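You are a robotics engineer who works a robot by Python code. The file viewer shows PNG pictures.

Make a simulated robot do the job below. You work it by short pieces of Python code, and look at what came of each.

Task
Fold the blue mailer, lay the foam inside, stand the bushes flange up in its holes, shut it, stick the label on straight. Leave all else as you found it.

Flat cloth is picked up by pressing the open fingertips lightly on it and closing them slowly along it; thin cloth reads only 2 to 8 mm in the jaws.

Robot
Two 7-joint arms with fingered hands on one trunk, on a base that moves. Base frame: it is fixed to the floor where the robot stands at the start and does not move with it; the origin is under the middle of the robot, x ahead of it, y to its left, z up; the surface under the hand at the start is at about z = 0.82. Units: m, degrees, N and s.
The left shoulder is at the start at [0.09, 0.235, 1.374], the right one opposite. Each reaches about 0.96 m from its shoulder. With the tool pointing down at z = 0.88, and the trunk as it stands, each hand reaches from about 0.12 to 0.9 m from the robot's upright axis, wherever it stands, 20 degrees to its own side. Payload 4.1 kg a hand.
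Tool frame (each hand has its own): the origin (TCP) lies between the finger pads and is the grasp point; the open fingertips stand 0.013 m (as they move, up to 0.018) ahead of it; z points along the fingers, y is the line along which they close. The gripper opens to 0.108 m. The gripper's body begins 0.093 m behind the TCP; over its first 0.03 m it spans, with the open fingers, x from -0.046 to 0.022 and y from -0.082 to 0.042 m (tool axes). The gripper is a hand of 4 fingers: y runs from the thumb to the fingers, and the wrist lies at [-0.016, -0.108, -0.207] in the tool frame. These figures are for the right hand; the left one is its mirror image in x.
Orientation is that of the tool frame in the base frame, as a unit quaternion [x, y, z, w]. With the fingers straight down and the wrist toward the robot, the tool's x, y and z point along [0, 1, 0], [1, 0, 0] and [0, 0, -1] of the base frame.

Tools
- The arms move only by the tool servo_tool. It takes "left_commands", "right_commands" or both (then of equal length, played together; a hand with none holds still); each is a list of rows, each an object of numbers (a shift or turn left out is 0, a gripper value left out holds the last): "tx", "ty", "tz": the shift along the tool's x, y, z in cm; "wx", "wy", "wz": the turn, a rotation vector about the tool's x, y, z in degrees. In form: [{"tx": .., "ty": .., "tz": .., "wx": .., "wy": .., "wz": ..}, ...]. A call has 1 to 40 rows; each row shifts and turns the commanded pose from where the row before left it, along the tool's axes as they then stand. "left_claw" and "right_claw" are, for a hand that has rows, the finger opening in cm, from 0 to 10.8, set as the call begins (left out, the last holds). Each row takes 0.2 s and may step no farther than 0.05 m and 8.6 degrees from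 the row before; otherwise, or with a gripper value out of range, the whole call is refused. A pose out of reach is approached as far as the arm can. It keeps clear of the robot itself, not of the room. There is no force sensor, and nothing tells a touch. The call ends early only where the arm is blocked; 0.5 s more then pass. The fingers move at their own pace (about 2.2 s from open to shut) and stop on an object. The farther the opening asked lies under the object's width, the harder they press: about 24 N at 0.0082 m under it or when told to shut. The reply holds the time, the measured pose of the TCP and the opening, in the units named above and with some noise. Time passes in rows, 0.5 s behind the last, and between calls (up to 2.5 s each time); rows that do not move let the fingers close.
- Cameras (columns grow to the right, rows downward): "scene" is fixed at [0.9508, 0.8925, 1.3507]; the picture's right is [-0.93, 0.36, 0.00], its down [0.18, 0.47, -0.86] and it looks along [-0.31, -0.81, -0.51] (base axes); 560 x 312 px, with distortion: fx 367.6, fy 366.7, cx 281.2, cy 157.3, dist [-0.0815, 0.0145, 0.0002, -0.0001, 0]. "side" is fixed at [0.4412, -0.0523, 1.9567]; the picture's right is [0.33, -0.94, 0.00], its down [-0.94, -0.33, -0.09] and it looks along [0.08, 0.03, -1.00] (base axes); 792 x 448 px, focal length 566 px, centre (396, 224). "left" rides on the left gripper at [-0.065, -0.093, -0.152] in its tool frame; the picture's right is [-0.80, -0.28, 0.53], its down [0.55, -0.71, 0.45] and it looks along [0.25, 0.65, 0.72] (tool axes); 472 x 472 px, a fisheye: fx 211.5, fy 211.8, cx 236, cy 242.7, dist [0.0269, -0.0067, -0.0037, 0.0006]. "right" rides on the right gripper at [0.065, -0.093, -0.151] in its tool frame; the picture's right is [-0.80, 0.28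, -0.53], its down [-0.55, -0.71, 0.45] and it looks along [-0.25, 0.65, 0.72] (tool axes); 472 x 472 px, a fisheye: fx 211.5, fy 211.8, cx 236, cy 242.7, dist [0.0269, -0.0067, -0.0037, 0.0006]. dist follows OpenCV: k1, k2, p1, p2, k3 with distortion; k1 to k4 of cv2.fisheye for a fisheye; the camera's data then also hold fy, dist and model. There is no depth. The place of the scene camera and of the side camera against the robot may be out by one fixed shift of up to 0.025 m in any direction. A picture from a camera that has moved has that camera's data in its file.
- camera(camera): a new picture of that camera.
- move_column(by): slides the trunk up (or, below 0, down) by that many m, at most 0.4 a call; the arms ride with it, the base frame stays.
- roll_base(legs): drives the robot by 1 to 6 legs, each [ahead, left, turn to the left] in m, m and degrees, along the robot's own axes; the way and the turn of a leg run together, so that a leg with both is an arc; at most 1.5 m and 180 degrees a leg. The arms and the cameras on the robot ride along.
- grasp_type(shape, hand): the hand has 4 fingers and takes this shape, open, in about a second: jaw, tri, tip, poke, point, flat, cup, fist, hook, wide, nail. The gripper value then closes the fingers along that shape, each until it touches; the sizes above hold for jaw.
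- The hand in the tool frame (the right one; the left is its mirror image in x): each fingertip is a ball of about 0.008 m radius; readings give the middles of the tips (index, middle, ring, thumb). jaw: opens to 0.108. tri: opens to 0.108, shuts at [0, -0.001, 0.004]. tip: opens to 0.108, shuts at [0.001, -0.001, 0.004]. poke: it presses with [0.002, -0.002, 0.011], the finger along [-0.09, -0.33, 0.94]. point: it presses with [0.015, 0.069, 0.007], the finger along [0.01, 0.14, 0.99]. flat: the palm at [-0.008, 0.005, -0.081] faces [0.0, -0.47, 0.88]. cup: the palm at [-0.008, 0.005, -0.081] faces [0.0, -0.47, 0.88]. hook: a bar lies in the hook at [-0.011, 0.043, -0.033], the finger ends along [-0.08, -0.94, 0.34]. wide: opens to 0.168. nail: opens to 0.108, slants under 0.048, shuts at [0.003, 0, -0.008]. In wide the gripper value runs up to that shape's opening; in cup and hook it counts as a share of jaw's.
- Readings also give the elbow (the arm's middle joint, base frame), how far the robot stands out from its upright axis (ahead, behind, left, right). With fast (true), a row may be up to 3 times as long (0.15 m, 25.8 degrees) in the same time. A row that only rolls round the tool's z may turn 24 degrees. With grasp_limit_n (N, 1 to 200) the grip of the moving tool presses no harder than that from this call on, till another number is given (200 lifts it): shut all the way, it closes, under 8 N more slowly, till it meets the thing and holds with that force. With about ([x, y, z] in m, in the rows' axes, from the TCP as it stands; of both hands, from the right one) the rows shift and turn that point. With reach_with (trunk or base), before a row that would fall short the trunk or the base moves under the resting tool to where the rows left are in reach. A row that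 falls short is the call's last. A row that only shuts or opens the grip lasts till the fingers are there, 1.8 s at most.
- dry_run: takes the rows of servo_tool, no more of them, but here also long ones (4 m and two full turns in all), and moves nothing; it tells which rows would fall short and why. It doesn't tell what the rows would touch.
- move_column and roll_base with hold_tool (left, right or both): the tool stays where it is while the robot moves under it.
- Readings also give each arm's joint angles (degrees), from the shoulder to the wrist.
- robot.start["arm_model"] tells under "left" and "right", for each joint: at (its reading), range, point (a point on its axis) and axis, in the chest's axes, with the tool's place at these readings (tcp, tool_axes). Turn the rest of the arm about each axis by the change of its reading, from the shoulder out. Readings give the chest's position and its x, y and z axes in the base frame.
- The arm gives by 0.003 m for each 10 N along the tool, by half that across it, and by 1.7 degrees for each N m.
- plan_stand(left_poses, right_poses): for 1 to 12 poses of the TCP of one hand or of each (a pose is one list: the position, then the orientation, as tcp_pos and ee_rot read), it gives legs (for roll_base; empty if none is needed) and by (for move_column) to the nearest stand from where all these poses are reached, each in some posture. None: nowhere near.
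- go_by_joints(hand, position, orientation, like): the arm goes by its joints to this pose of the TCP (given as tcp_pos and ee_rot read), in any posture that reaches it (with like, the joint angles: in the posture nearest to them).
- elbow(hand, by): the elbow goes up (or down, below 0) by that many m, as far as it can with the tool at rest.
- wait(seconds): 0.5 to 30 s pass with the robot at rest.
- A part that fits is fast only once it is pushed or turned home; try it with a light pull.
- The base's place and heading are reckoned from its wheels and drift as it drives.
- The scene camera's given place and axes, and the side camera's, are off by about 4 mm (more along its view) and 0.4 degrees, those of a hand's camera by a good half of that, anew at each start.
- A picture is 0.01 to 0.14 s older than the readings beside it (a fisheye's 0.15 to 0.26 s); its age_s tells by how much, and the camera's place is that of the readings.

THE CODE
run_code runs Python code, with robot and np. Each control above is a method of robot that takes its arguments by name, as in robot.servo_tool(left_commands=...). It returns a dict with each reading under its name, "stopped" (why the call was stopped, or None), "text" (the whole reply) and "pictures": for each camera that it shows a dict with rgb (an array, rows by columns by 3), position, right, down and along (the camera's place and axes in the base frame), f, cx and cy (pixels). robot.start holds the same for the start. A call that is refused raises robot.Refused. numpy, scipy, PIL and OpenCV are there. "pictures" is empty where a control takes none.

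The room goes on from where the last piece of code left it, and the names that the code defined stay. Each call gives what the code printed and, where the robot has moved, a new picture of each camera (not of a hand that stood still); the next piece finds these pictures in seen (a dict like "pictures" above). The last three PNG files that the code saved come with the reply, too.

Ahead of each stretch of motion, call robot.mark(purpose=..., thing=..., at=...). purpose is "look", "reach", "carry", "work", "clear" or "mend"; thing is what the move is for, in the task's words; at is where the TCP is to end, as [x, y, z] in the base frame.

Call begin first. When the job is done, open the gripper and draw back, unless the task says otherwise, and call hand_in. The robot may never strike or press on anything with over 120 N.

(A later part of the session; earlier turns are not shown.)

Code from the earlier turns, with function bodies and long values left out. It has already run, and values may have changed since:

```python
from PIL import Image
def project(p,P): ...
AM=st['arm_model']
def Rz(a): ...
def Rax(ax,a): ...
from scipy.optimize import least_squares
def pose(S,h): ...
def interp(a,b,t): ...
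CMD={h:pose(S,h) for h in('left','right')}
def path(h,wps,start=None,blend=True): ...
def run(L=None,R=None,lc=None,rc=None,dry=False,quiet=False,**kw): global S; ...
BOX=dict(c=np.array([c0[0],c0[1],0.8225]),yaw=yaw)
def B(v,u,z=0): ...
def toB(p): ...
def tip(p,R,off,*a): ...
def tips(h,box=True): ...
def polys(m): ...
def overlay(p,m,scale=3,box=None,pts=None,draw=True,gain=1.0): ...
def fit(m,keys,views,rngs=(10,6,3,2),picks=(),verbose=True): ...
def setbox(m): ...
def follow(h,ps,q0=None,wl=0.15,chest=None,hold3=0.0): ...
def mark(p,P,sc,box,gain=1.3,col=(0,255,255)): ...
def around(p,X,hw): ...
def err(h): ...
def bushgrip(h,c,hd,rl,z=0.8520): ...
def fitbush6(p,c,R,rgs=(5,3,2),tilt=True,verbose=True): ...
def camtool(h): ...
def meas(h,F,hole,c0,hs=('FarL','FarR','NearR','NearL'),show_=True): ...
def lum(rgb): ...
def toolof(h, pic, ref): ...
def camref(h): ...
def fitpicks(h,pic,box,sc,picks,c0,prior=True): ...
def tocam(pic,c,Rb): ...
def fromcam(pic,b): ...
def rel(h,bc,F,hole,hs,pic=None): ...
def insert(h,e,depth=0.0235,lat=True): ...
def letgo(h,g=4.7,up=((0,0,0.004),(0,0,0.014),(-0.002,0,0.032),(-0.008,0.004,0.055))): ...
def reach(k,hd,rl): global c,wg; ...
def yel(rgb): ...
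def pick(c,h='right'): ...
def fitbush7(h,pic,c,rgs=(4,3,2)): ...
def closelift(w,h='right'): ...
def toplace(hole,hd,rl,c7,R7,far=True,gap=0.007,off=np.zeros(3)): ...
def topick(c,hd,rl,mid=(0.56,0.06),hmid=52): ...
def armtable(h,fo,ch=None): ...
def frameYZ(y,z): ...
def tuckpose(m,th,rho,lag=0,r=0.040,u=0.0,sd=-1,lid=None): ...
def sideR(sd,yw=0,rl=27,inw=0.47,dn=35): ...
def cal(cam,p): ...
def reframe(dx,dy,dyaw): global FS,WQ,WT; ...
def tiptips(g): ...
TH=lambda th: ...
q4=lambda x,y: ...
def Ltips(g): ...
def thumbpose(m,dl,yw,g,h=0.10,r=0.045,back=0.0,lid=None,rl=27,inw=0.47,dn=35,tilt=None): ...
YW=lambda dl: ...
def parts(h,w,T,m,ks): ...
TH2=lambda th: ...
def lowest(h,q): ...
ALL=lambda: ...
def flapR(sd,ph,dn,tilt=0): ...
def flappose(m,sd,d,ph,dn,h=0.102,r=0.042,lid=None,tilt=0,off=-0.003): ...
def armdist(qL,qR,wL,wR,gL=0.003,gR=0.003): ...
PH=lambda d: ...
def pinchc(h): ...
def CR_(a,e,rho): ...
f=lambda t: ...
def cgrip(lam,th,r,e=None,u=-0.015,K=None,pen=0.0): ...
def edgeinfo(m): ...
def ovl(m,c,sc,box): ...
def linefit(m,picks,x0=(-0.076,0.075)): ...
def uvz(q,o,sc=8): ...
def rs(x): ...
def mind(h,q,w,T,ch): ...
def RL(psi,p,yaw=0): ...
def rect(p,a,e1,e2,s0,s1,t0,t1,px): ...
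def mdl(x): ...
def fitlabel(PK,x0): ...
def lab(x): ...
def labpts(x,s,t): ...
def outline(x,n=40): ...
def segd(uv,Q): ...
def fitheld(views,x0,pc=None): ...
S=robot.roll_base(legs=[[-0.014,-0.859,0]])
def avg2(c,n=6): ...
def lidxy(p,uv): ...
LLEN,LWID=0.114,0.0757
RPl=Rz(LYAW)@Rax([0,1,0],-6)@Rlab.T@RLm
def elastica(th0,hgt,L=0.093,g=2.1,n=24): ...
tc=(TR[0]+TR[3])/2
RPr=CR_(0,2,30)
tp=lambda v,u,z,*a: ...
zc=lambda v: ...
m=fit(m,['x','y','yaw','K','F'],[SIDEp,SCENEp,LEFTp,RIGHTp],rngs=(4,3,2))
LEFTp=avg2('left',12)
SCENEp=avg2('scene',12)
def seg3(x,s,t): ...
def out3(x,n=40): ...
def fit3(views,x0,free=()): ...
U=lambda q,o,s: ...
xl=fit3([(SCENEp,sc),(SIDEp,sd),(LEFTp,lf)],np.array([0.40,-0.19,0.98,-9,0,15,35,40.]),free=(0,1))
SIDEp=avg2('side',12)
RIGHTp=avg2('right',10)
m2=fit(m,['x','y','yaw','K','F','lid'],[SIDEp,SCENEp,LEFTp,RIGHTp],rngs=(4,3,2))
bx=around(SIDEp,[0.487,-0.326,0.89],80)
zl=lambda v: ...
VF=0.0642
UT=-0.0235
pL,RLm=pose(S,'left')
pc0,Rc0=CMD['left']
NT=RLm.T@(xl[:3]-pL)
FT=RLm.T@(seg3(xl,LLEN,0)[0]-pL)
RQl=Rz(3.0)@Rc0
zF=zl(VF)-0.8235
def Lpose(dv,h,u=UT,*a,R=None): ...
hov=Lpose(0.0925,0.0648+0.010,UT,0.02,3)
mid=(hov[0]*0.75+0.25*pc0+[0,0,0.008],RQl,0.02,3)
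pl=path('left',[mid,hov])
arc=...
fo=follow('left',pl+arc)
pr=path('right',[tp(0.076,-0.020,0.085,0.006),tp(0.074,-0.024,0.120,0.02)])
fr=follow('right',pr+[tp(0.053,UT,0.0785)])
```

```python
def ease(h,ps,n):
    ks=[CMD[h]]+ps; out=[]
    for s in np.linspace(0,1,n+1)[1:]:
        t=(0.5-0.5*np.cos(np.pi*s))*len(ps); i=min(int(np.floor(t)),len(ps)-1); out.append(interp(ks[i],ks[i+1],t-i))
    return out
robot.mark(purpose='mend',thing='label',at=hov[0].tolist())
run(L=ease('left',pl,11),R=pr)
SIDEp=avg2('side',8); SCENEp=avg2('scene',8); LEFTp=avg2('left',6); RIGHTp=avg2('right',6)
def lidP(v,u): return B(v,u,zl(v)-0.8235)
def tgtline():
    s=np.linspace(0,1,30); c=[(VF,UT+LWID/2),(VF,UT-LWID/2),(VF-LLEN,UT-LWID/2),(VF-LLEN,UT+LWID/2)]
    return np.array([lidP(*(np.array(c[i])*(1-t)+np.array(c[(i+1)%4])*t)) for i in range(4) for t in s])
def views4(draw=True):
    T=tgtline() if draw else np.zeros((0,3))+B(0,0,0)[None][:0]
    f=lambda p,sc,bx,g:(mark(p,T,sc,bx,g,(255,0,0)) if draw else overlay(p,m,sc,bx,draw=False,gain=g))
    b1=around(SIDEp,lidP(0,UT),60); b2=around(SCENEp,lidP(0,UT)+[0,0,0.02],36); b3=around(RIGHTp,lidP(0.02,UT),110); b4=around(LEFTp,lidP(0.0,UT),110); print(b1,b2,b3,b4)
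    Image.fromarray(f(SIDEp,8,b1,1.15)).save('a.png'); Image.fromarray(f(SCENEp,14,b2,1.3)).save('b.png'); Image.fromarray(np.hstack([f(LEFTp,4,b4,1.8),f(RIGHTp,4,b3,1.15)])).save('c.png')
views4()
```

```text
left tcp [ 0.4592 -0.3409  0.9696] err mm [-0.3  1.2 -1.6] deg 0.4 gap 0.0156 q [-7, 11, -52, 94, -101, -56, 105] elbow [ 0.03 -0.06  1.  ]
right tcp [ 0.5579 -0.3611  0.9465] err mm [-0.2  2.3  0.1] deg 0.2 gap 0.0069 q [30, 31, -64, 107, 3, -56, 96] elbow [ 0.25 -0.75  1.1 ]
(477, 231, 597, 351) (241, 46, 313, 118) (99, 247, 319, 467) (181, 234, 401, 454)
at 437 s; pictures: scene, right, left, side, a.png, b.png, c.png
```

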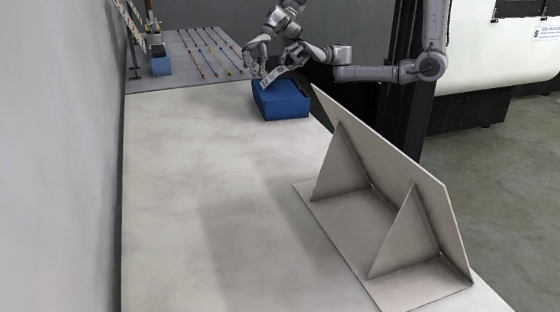

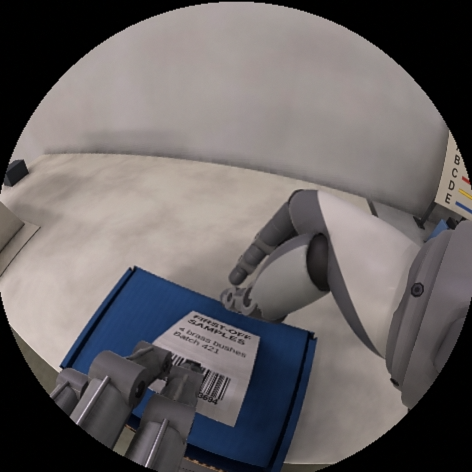

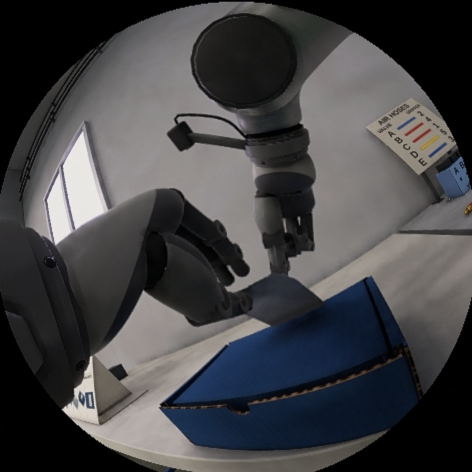

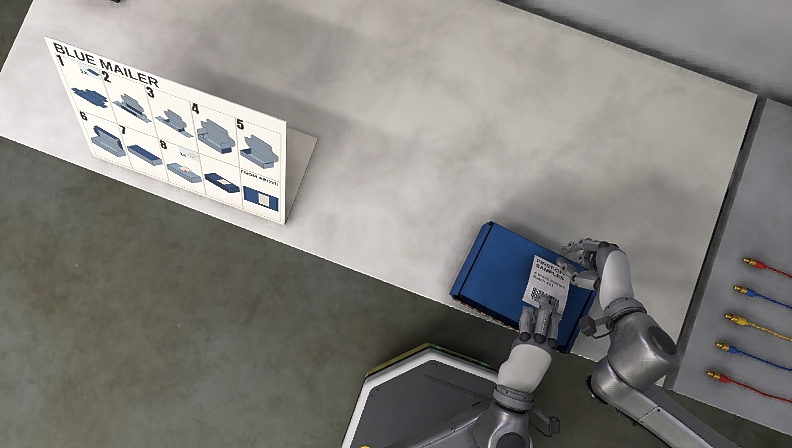

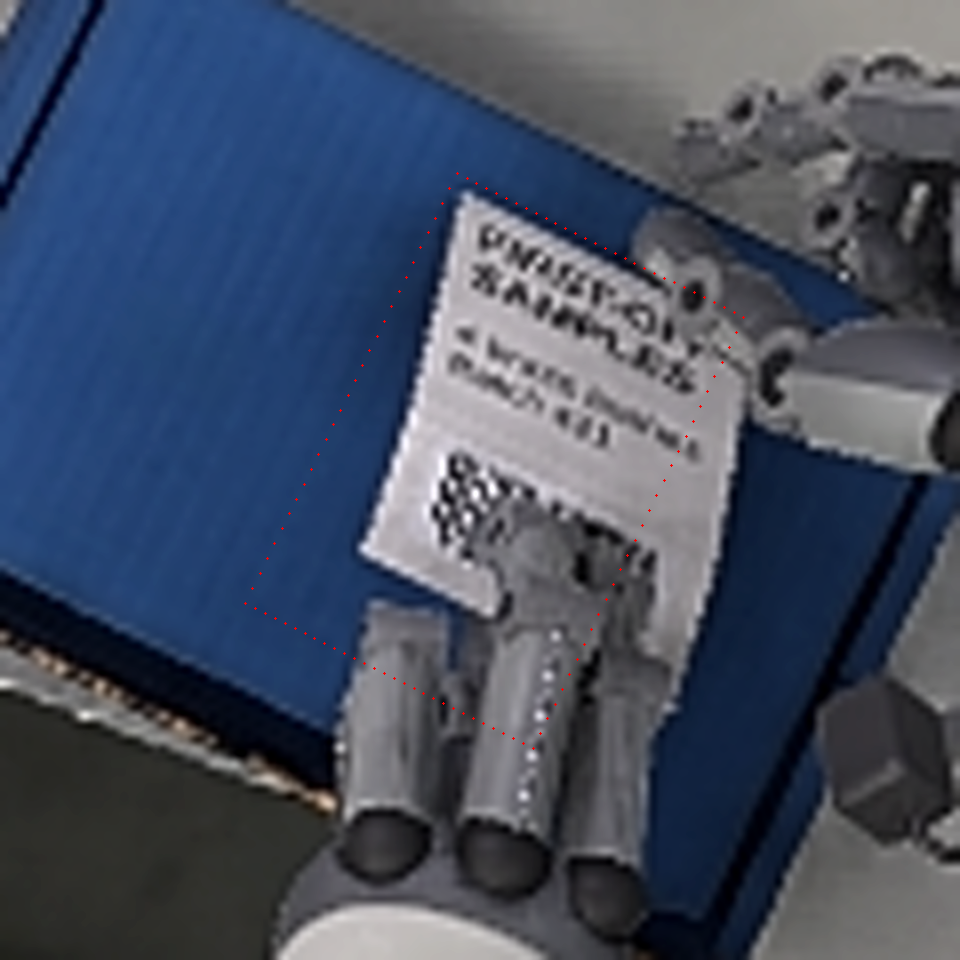

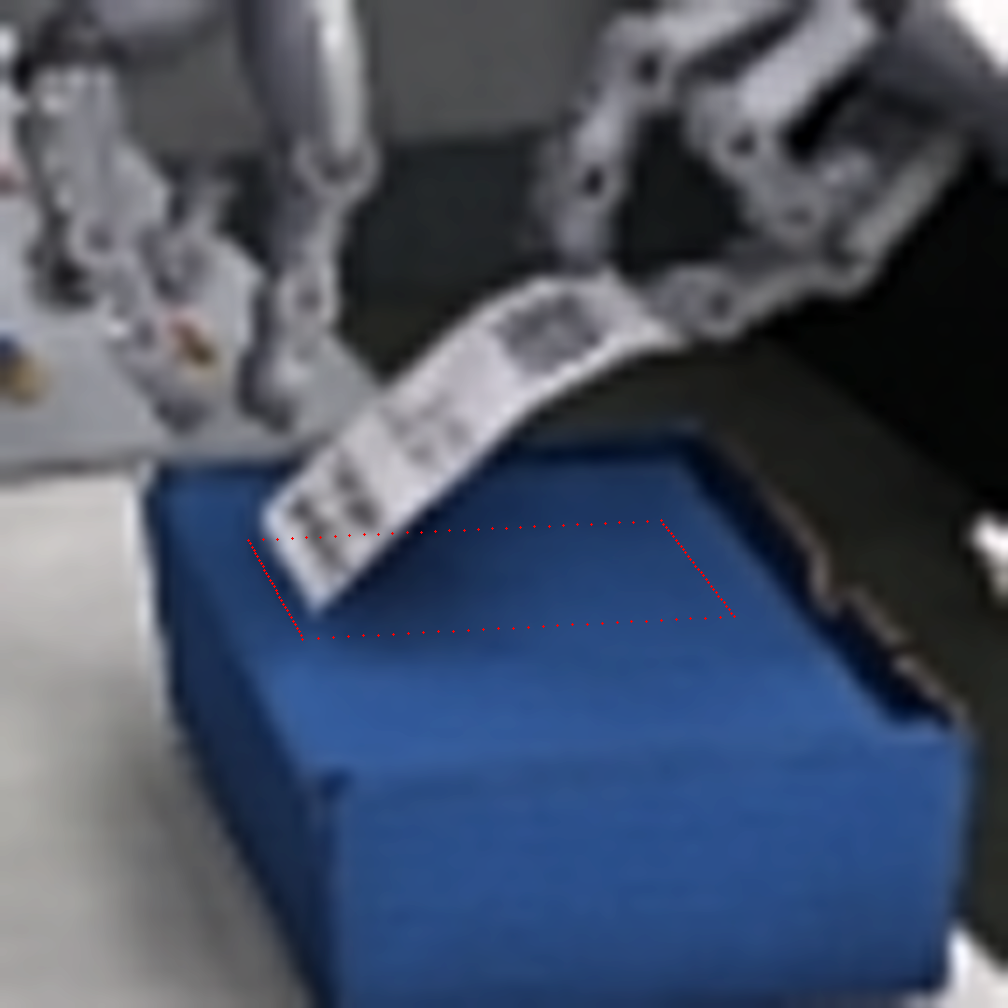

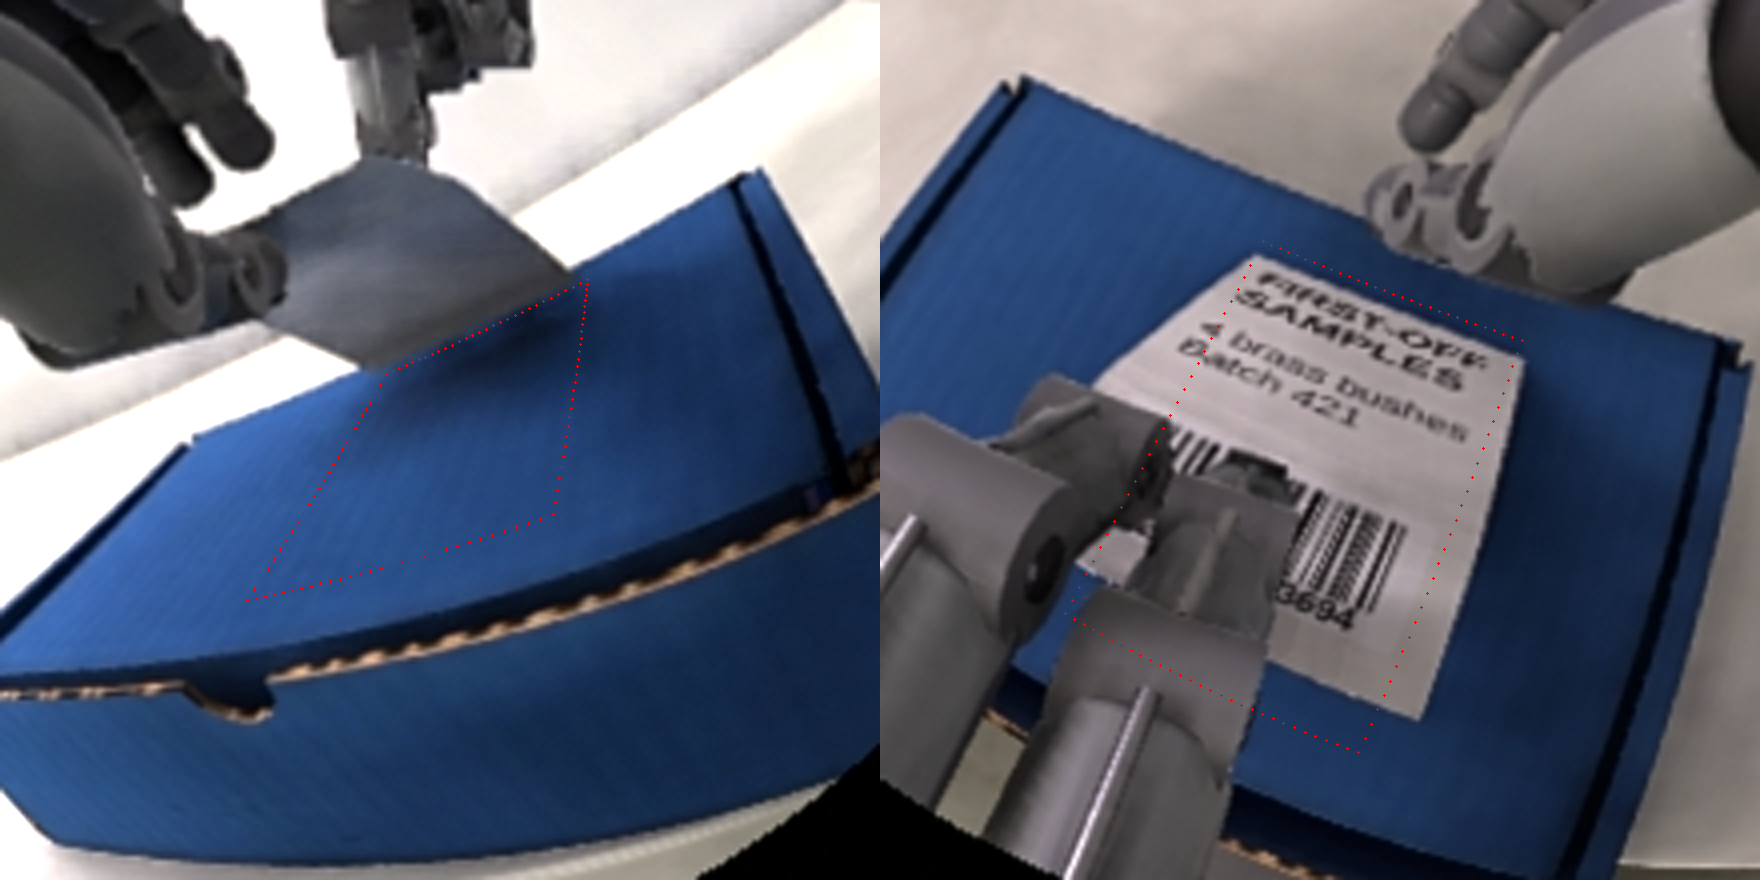

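```python
def seg6(x,s,t):
    a=np.radians(x[5:11]); ss=np.linspace(0,LLEN,7); X=np.r_[0,np.cumsum(np.cos(a))]*ss[1]; Z=-np.r_[0,np.cumsum(np.sin(a))]*ss[1]
    s=np.atleast_1d(s).astype(float); P=np.c_[np.interp(s,ss,X),np.array(t,float)+0*s,np.interp(s,ss,Z)]
    return x[:3]+P@(Rz(x[3])@Rax([1,0,0],x[4])).T
def out6(x,n=43):
    s=np.linspace(0,LLEN,n); t=np.linspace(-LWID/2,LWID/2,n); o=np.ones(n)
    return {'n':seg6(x,0*o,t),'f':seg6(x,LLEN*o,t),'r':seg6(x,s,-LWID/2*o),'l':seg6(x,s,LWID/2*o)}
def fit6(views,x0,ws=None):
    nv=len(views); ws=ws or [1]*nv
    def rs(z):
        x=z[:11]; O=out6(x); o=list(np.diff(x[5:11],2)*0.02)
        for i,(p,pk) in enumerate(views):
            d=z[11+2*i:13+2*i]
            for k,uv in pk:
                if len(k)==2: o+=list(project(p,O[k[0]][[0 if k[1]=='r' else -1]])[0]-uv-d)
                else: o.append(segd(uv+d,project(p,O[k])))
            o+=list(d*ws[i])
        return np.array(o)
    s=least_squares(rs,np.r_[x0,np.zeros(2*nv)],x_scale=[1e-3]*3+[1]*(8+2*nv)); x=s.x[:11]
    print('N',np.round(toB(x[:3]),4),'F',np.round(toB(seg6(x,LLEN,0)[0]),4),'yaw rel',round(x[3]-BOX['yaw'],2),'roll',round(x[4],1),'ang',np.round(x[5:],0),'off',np.round(s.x[11:],1),'max',np.round(np.abs(s.fun).max(),2)); return x
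PK=lambda o,s,l,dx=0:[(k,U((q[0]-dx,q[1]),o,s)) for k,q in l]
rt=PK((99,247),4,[('fl',(1253,255)),('fr',(1526,358)),('nr',(1421,720)),('r',(1510,440)),('r',(1480,555)),('r',(1455,630)),('l',(1180,305)),('l',(1125,355)),('l',(1095,385)),('n',(1275,660)),('n',(1100,578))],880)
sd=PK((477,231),8,[('fl',(463,190)),('nl',(358,550)),('l',(440,300)),('l',(405,425)),('l',(385,495)),('r',(745,420)),('r',(722,560)),('r',(700,640)),('r',(675,705)),('n',(490,615)),('f',(620,268))])
sc=PK((241,46),14,[('fr',(260,520)),('fl',(315,613)),('nl',(682,343)),('r',(400,380)),('r',(490,302)),('r',(540,280)),('l',(420,510)),('l',(530,412)),('l',(620,355)),('n',(630,290))])
lf=PK((181,234),4,[('nr',(365,157)),('fr',(585,287)),('fl',(378,372)),('r',(420,165)),('r',(460,182)),('r',(520,230)),('n',(300,192)),('l',(270,322))])
x6=fit6([(RIGHTp,rt),(SIDEp,sd),(SCENEp,sc),(LEFTp,lf)],np.r_[B(-0.03,UT,0.143),-9,0,5,25,35,40,42,42.],[1,.7,.7,.5])
_=fit6([(RIGHTp,rt),(SCENEp,sc)],x6,[2,2]); _=fit6([(SIDEp,sd),(SCENEp,sc)],x6,[2,2])
print('lid right cam',[np.round(lidxy(RIGHTp,U((q[0]-880,q[1]),(99,247),4)),4).tolist() for q in [(1026,75),(1200,150),(1350,213),(1650,312),(1718,337),(1678,580),(1600,800),(900,262)]])
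print('lid side cam',[np.round(lidxy(SIDEp,U(q,(477,231),8)),4).tolist() for q in [(290,3),(480,100),(660,190),(105,0),(10,200),(0,565),(320,735),(912,478),(820,690),(705,925)]])
print(tips('left')); print(tips('right')); print(zF)
```

```text
N [-0.0315 -0.026   0.1436] F [ 0.0576 -0.0261  0.0748] yaw rel -0.53 roll 0.6 ang [24. 29. 34. 45. 46. 48.] off [-0.5 -0.1 -0.3  0.7  0.1 -0.6  1.5 -3.4] max 3.06
N [-0.0319 -0.0272  0.1389] F [ 0.058  -0.0254  0.0737] yaw rel 0.49 roll 0.9 ang [12. 28. 36. 41. 45. 53.] off [-0.   0.  -0.1 -0.1] max 0.9
N [-0.0311 -0.0267  0.1395] F [ 0.0607 -0.0257  0.0748] yaw rel 0.84 roll -0.3 ang [16. 29. 39. 39. 41. 46.] off [-0.1  0.1 -0.2 -0.1] max 0.87
lid right cam [[0.0819, 0.1131], [0.0828, 0.0452], [0.0821, -0.0043], [0.0837, -0.0928], [0.0824, -0.1135], [0.0147, -0.1189], [-0.0444, -0.1179], [0.0079, 0.1098]]
lid side cam [[0.0828, 0.0677], [0.0824, 0.0171], [0.0825, -0.0305], [0.0635, 0.1074], [0.0105, 0.1065], [-0.0681, 0.0701], [-0.0697, -0.0152], [0.048, -0.1135], [-0.0068, -0.1158], [-0.0686, -0.1156]]
[[-0.0127 -0.0264  0.1553]
 [-0.0172 -0.0086  0.1559]
 [-0.0841 -0.0042  0.1716]
 [-0.0327 -0.0218  0.1298]]
[[ 0.0848 -0.0205  0.1199]
 [ 0.0717 -0.0572  0.1621]
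 [ 0.0701 -0.0782  0.1599]
 [ 0.0636 -0.0234  0.1206]]
0.06887960000000004
at 437 s; pictures: none, as the robot has not moved
```

```python
from scipy.optimize import minimize
def lay(h,a1=14.,kk=1.45,slope=0.033):
    l=LLEN/6; kr=1/np.radians(kk)
    def zz(a): 
        a=np.r_[np.radians(a1),a]; return h-np.r_[0,np.cumsum(np.sin(a))]*l, np.r_[0,np.cumsum(np.cos(a))]*l, a
    def E(a):
        z,x,a=zz(a); return 0.5*kr*np.sum(np.diff(a)**2)+np.sum((z[1:]+z[:-1])/2)/l
    c={'type':'ineq','fun':lambda a:(zz(a)[0]+slope*(zz(a)[1][-1]-zz(a)[1]))[1:]*100}
    s=minimize(E,np.radians([20,20,20,15,10.]),constraints=[c],method='SLSQP'); z,x,a=zz(s.x); return x[-1],np.round(np.degrees(a)),np.round(z*1e3,1)
for h in [0.07,0.064,0.056,0.048,0.040,0.034,0.030,0.026,0.022]: print(h,*lay(h))
print(parts('left',pose(S,'left'),np.array(S['left_fingertips']),m,['F','lid']))
```

```text
0.07 0.09146924795807049 [14. 29. 37. 42. 44. 45.] [70.  65.4 56.3 44.8 32.1 18.8  5.5]
0.064 0.0919336482521148 [14. 28. 37. 42. 44. 44.] [64.  59.4 50.4 39.  26.3 13.2  0. ]
0.056 0.09806549504960843 [14. 26. 32. 35. 36. 36.] [56.  51.4 43.2 33.1 22.2 11.1  0. ]
0.048 0.10286514787587953 [14. 23. 28. 29. 29. 28.] [48.  43.4 36.  27.2 18.   8.9  0. ]
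0.04 0.10656989804894536 [14. 21. 23. 23. 22. 20.] [40.  35.4 28.7 21.2 13.7  6.6  0. ]
0.034 0.10872131922668762 [14. 19. 20. 19. 17. 15.] [34.  29.4 23.2 16.7 10.5  5.   0. ]
0.03 0.10988129595908573 [14. 18. 18. 16. 14. 12.] [30.  25.4 19.6 13.7  8.3  3.8  0. ]
0.026 0.1108332589683735 [14. 17. 16. 14. 10.  8.] [26.  21.4 15.9 10.6  6.2  2.7  0. ]
0.022 0.11158444276103224 [14. 16. 14. 11.  7.  5.] [22.  17.4 12.3  7.6  4.   1.6  0. ]
F:thbT 53 | lid:thbT 55
at 437 s; pictures: none, as the robot has not moved
```

```python
N0=B(-0.0315,-0.027,0.1395); pc0,Rc0=CMD['left']; NT=Rc0.T@(N0-pc0); RQl=Rz(-0.5)@Rc0
arc=[Lpose(*a) for a in [(0.0925,0.0695),(0.0910,0.067),(0.0917,0.0635),(0.098,0.056),(0.1028,0.048),(0.1063,0.040),(0.108,0.034),(0.1088,0.030)]]
pr=[CMD['right']]*4+[tp(0.068,UT+0.001,0.116),tp(0.058,UT+0.001,0.108),tp(0.050,UT+0.001,0.099),tp(0.047,UT+0.001,0.094)]
robot.mark(purpose='carry',thing='label',at=arc[-1][0].tolist())
run(L=arc,R=pr)
def allv(n=6):
    global SIDEp,SCENEp,LEFTp,RIGHTp
    SIDEp=avg2('side',n); SCENEp=avg2('scene',n); LEFTp=avg2('left',n); RIGHTp=avg2('right',n)
allv(); views4(); print(tips('left')); print(tips('right'))
```

```text
left tcp [ 0.4486 -0.3354  0.9304] err mm [ 1.4  1.2 -0.2] deg 0.2 gap 0.0154 q [-7, 12, -53, 88, -104, -59, 112] elbow [ 0.03 -0.05  1.01]
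right tcp [ 0.5321 -0.3554  0.9217] err mm [0.4 2.2 1.3] deg 0.2 gap 0.0069 q [26, 30, -66, 107, -2, -55, 97] elbow [ 0.23 -0.75  1.09]
(477, 231, 597, 351) (241, 46, 313, 118) (111, 216, 331, 436) (167, 197, 387, 417)
[[-0.024  -0.0227  0.1161]
 [-0.0286 -0.0049  0.1167]
 [-0.0954 -0.0005  0.1324]
 [-0.0432 -0.0181  0.0918]]
[[ 0.0584 -0.0191  0.0951]
 [ 0.0453 -0.0558  0.1373]
 [ 0.0437 -0.0767  0.1351]
 [ 0.0372 -0.022   0.0958]]
at 439 s; pictures: scene, right, left, side, a.png, b.png, c.png
```

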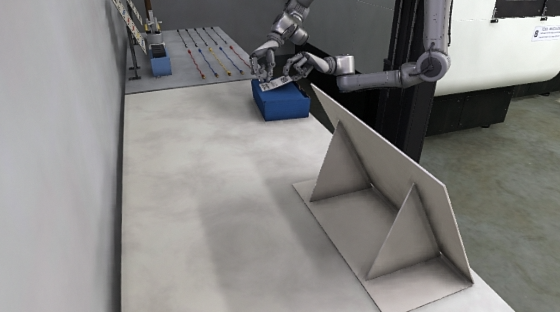

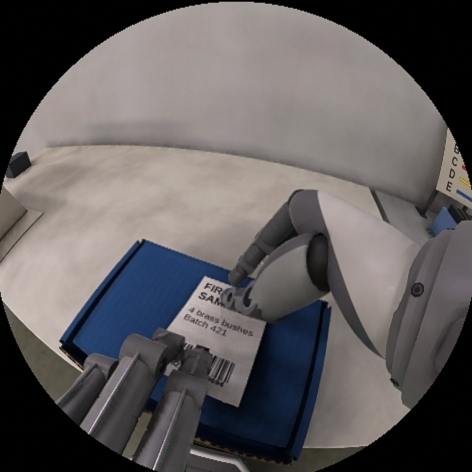

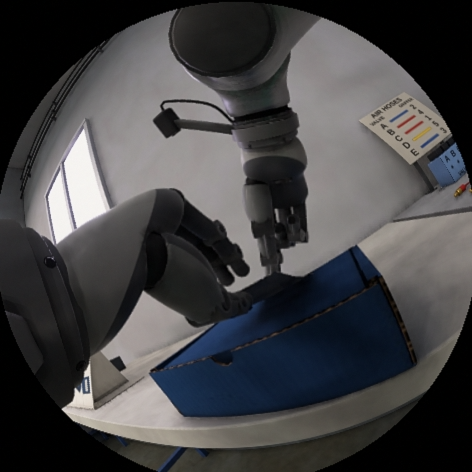

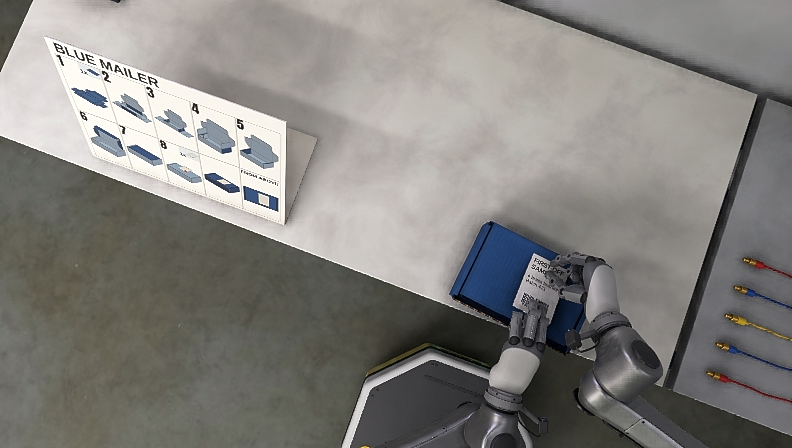

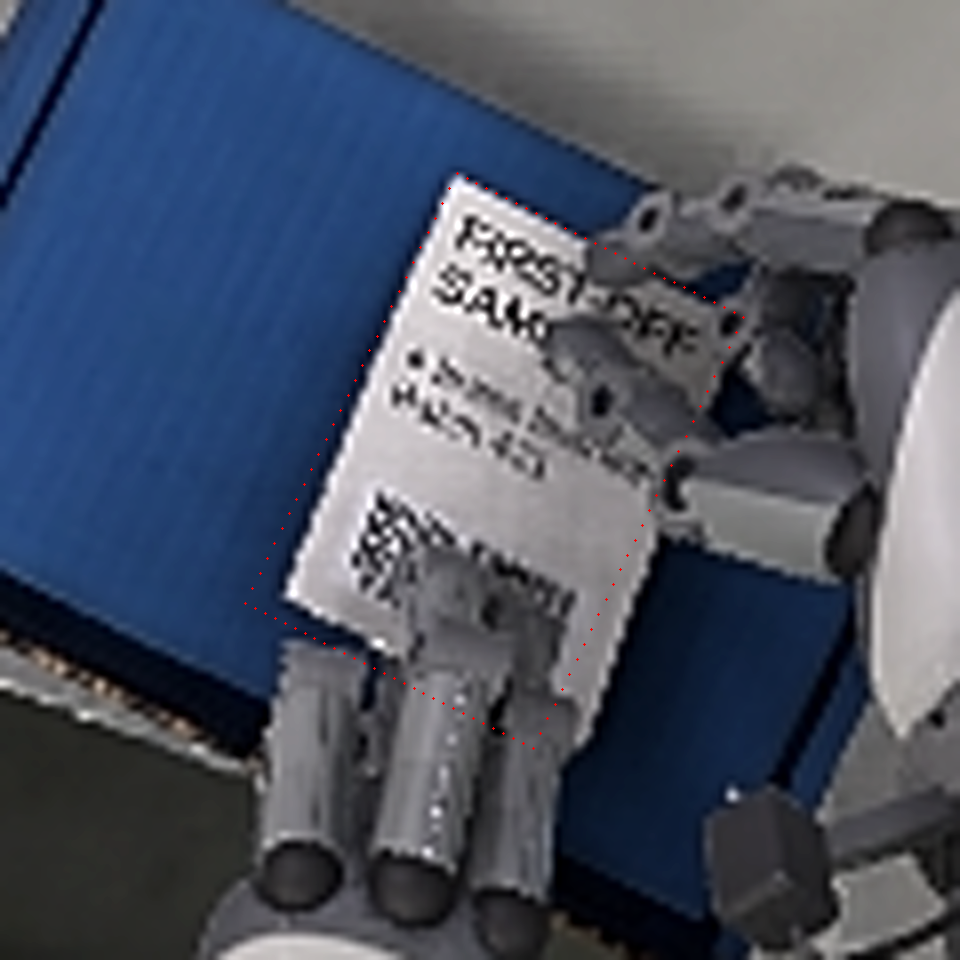

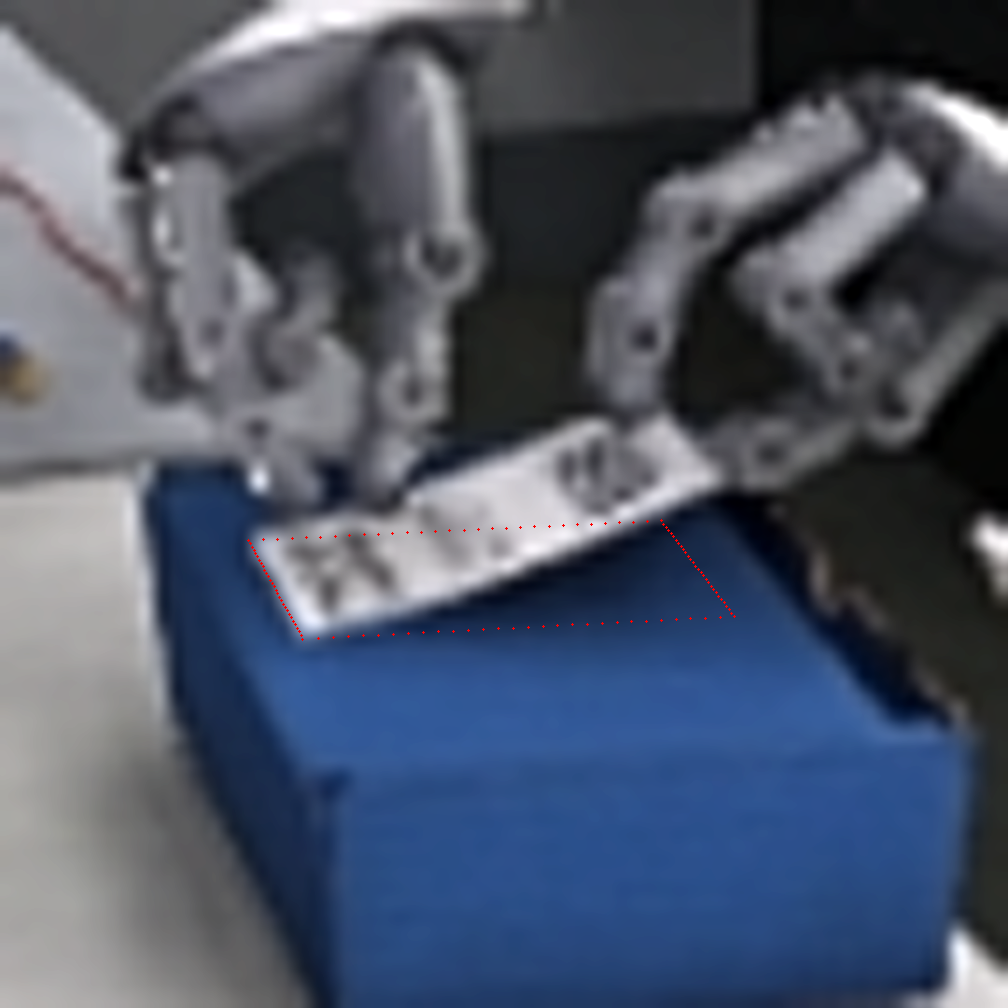

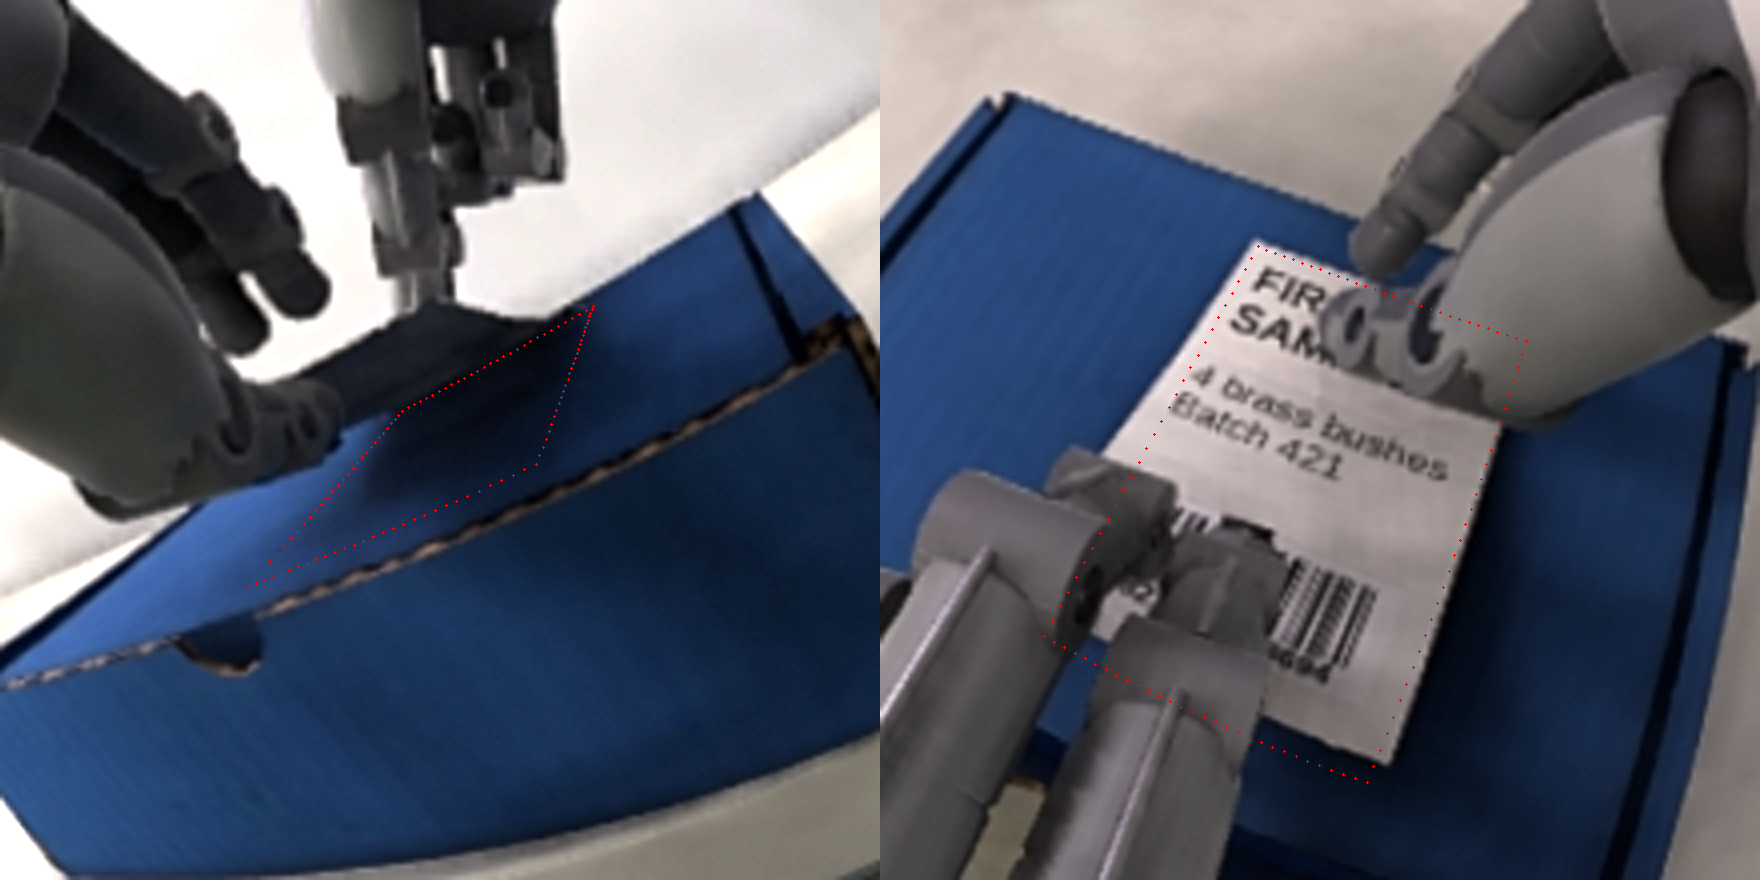

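```python
rt=PK((111,216),4,[('fl',(1254,237)),('nr',(1390,765)),('r',(1502,430)),('r',(1460,555)),('r',(1420,670)),('l',(1210,305)),('l',(1160,372)),('l',(1105,448)),('n',(1265,715)),('n',(1095,636)),('f',(1345,268))],880)
sd=PK((477,231),8,[('fl',(456,176)),('nl',(283,597)),('l',(400,295)),('l',(345,440)),('l',(310,530)),('r',(660,540)),('r',(625,630)),('r',(585,735)),('n',(385,648)),('f',(585,240))])
sc=PK((241,46),14,[('fr',(247,537)),('fl',(303,640)),('nl',(722,474)),('nr',(668,412)),('r',(430,485)),('r',(520,448)),('l',(420,612)),('l',(560,553)),('l',(650,512))])
x6=fit6([(RIGHTp,rt),(SIDEp,sd),(SCENEp,sc)],np.r_[B(-0.044,UT,0.099),-9,0,14,18,18,16,14,10.],[1,.7,.7])
if abs(x6[3]-BOX['yaw'])<1.5:
    pr=[tp(0.046,UT,z) for z in (0.089,0.084,0.080,0.077,0.074,0.072)]
    robot.mark(purpose='work',thing='label',at=pr[-1][0].tolist())
    run(R=pr); allv(); views4(); print(tips('left')); print(tips('right'))
```

```text
N [-0.0453 -0.0236  0.1029] F [ 0.0643 -0.0231  0.0726] yaw rel 0.1 roll 0.6 ang [18. 19. 15. 19. 14.  7.] off [-0.1  0.1  0.4 -0.3 -0.4 -0.7] max 1.21
right tcp [ 0.5296 -0.3575  0.9042] err mm [-1.   0.9  5.8] deg 0.4 gap 0.0075 q [25, 29, -66, 104, -3, -53, 97] elbow [ 0.22 -0.74  1.08]
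(477, 231, 597, 351) (241, 46, 313, 118) (112, 208, 332, 428) (167, 197, 387, 417)
[[-0.024  -0.0227  0.1161]
 [-0.0286 -0.0049  0.1167]
 [-0.0955 -0.0006  0.1324]
 [-0.0432 -0.0181  0.0918]]
[[ 0.0563 -0.0215  0.0776]
 [ 0.0433 -0.0584  0.1196]
 [ 0.0418 -0.0794  0.1174]
 [ 0.0351 -0.0244  0.0783]]
at 441 s; pictures: scene, right, side, a.png, b.png, c.png
```

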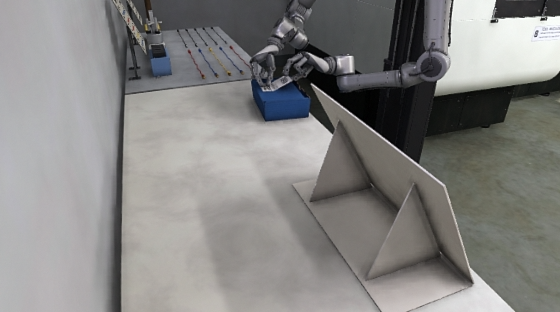

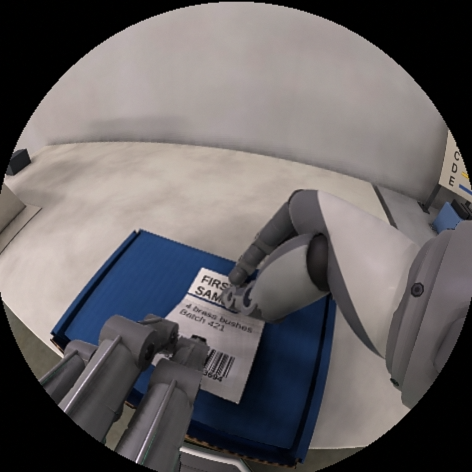

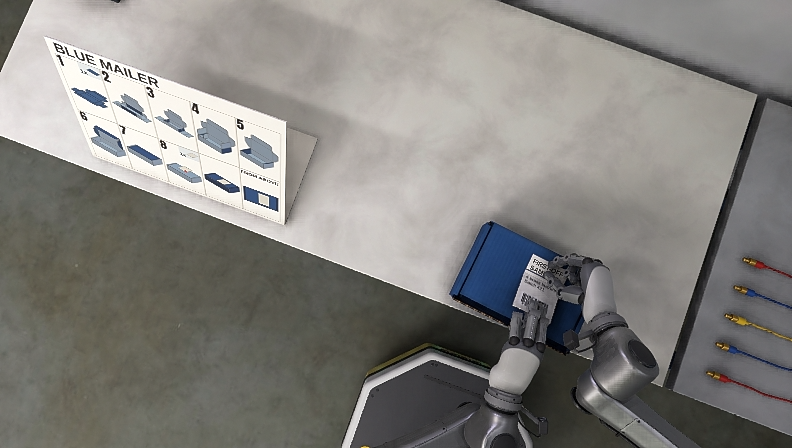

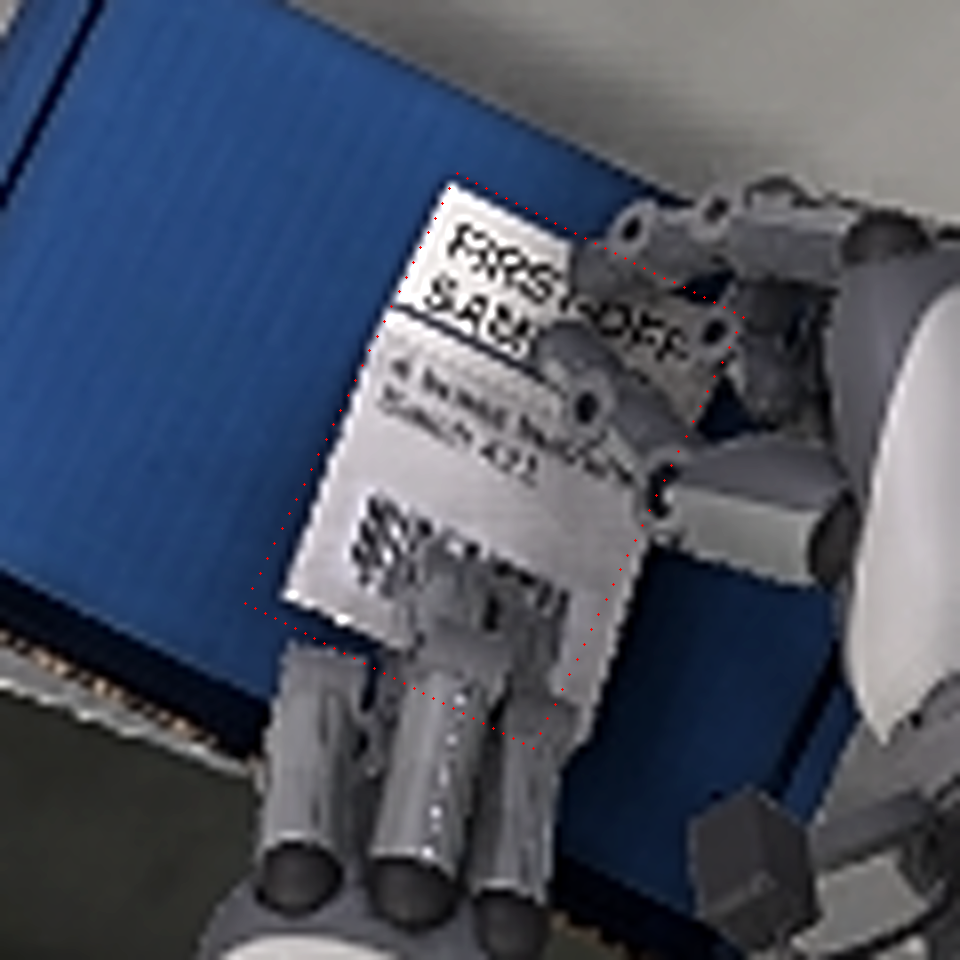

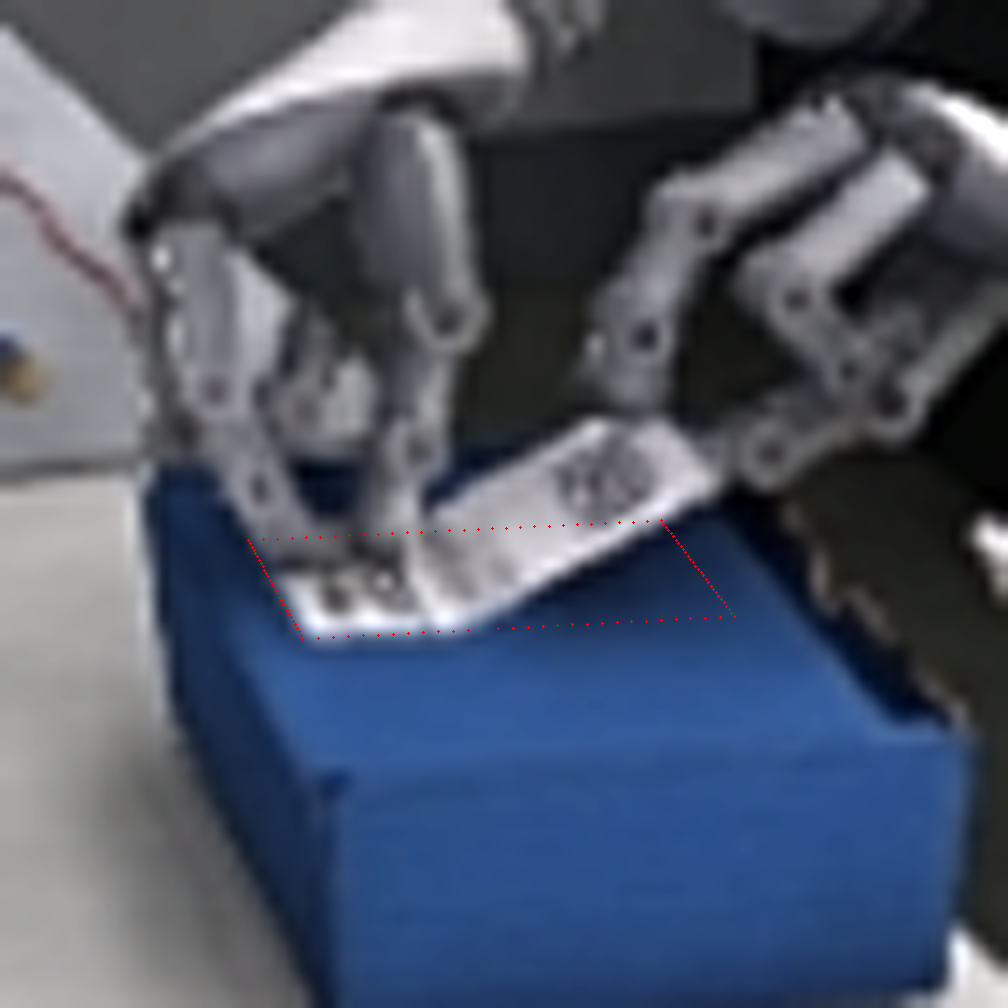

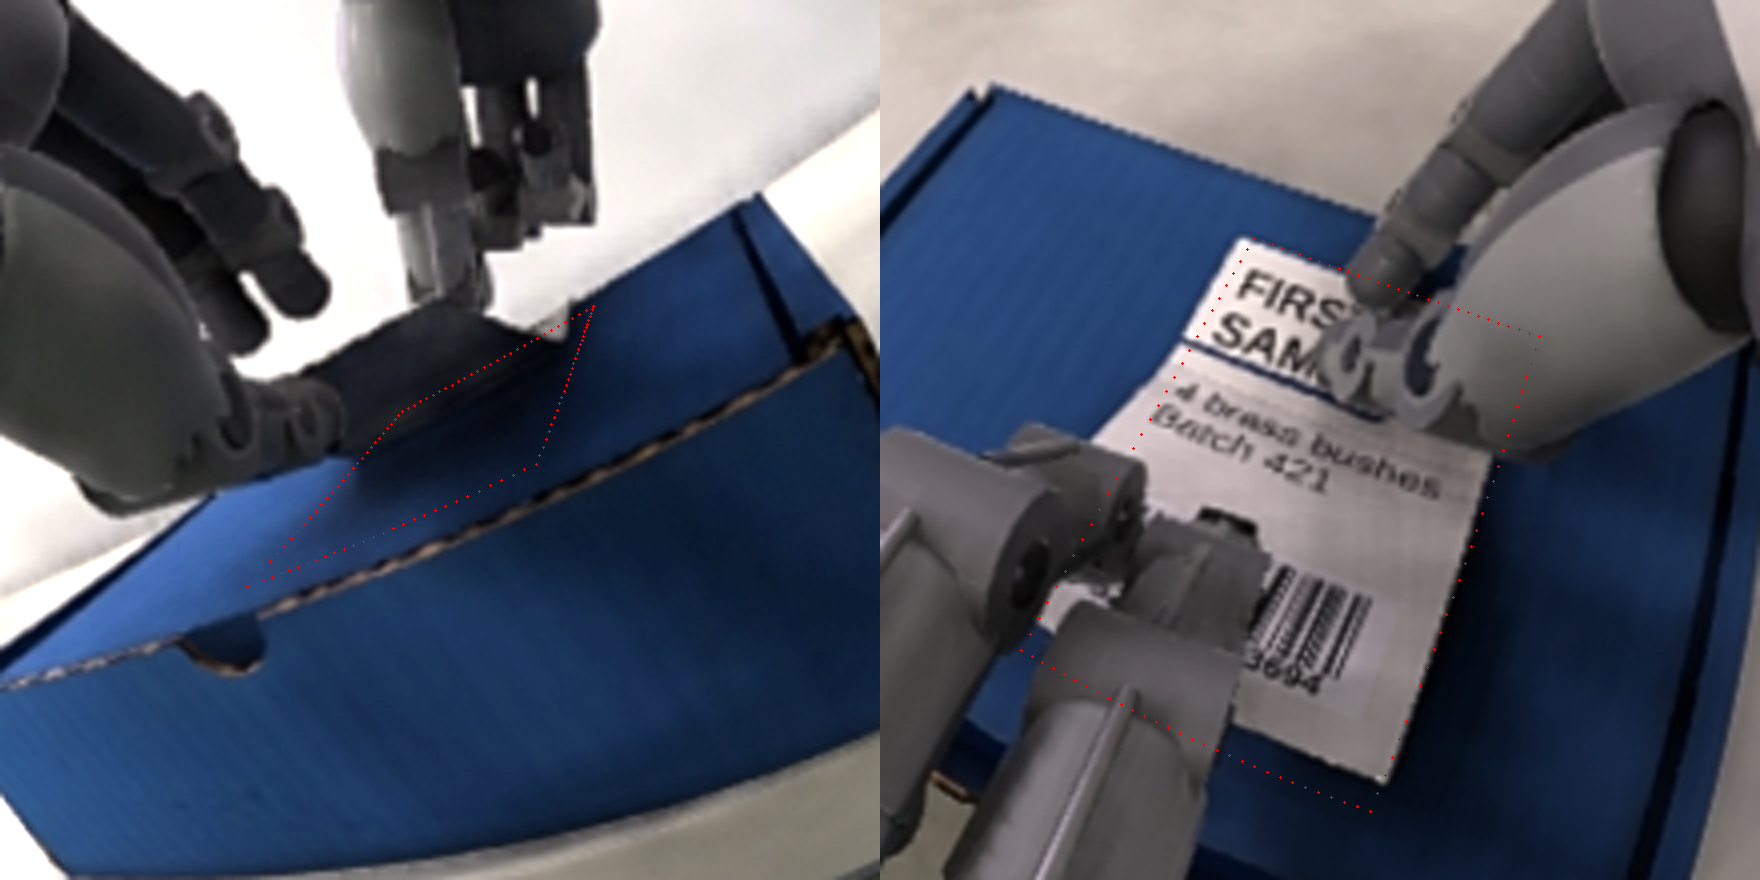

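```python
pl=[Lpose(0.1088+d,0.030+0.25*d) for d in (0.003,0.0065,0.010,0.014)]
robot.mark(purpose='clear',thing='label',at=pl[-1][0].tolist())
run(L=pl); allv(); views4(); print(tips('left')); print(tips('right'))
```

```text
left tcp [ 0.4351 -0.3335  0.9334] err mm [ 1.7  0.8 -0.7] deg 0.2 gap 0.0147 q [-8, 13, -54, 90, -104, -59, 112] elbow [ 0.02 -0.05  1.01]
(477, 231, 597, 351) (241, 46, 313, 118) (112, 208, 332, 428) (172, 193, 392, 413)
[[-0.0377 -0.023   0.1191]
 [-0.0422 -0.0052  0.1197]
 [-0.1091 -0.0009  0.1354]
 [-0.0568 -0.0184  0.0948]]
[[ 0.0559 -0.0201  0.0785]
 [ 0.0431 -0.057   0.1205]
 [ 0.0415 -0.0779  0.1183]
 [ 0.0337 -0.0231  0.0783]]
at 443 s; pictures: scene, left, side, a.png, b.png, c.png
```

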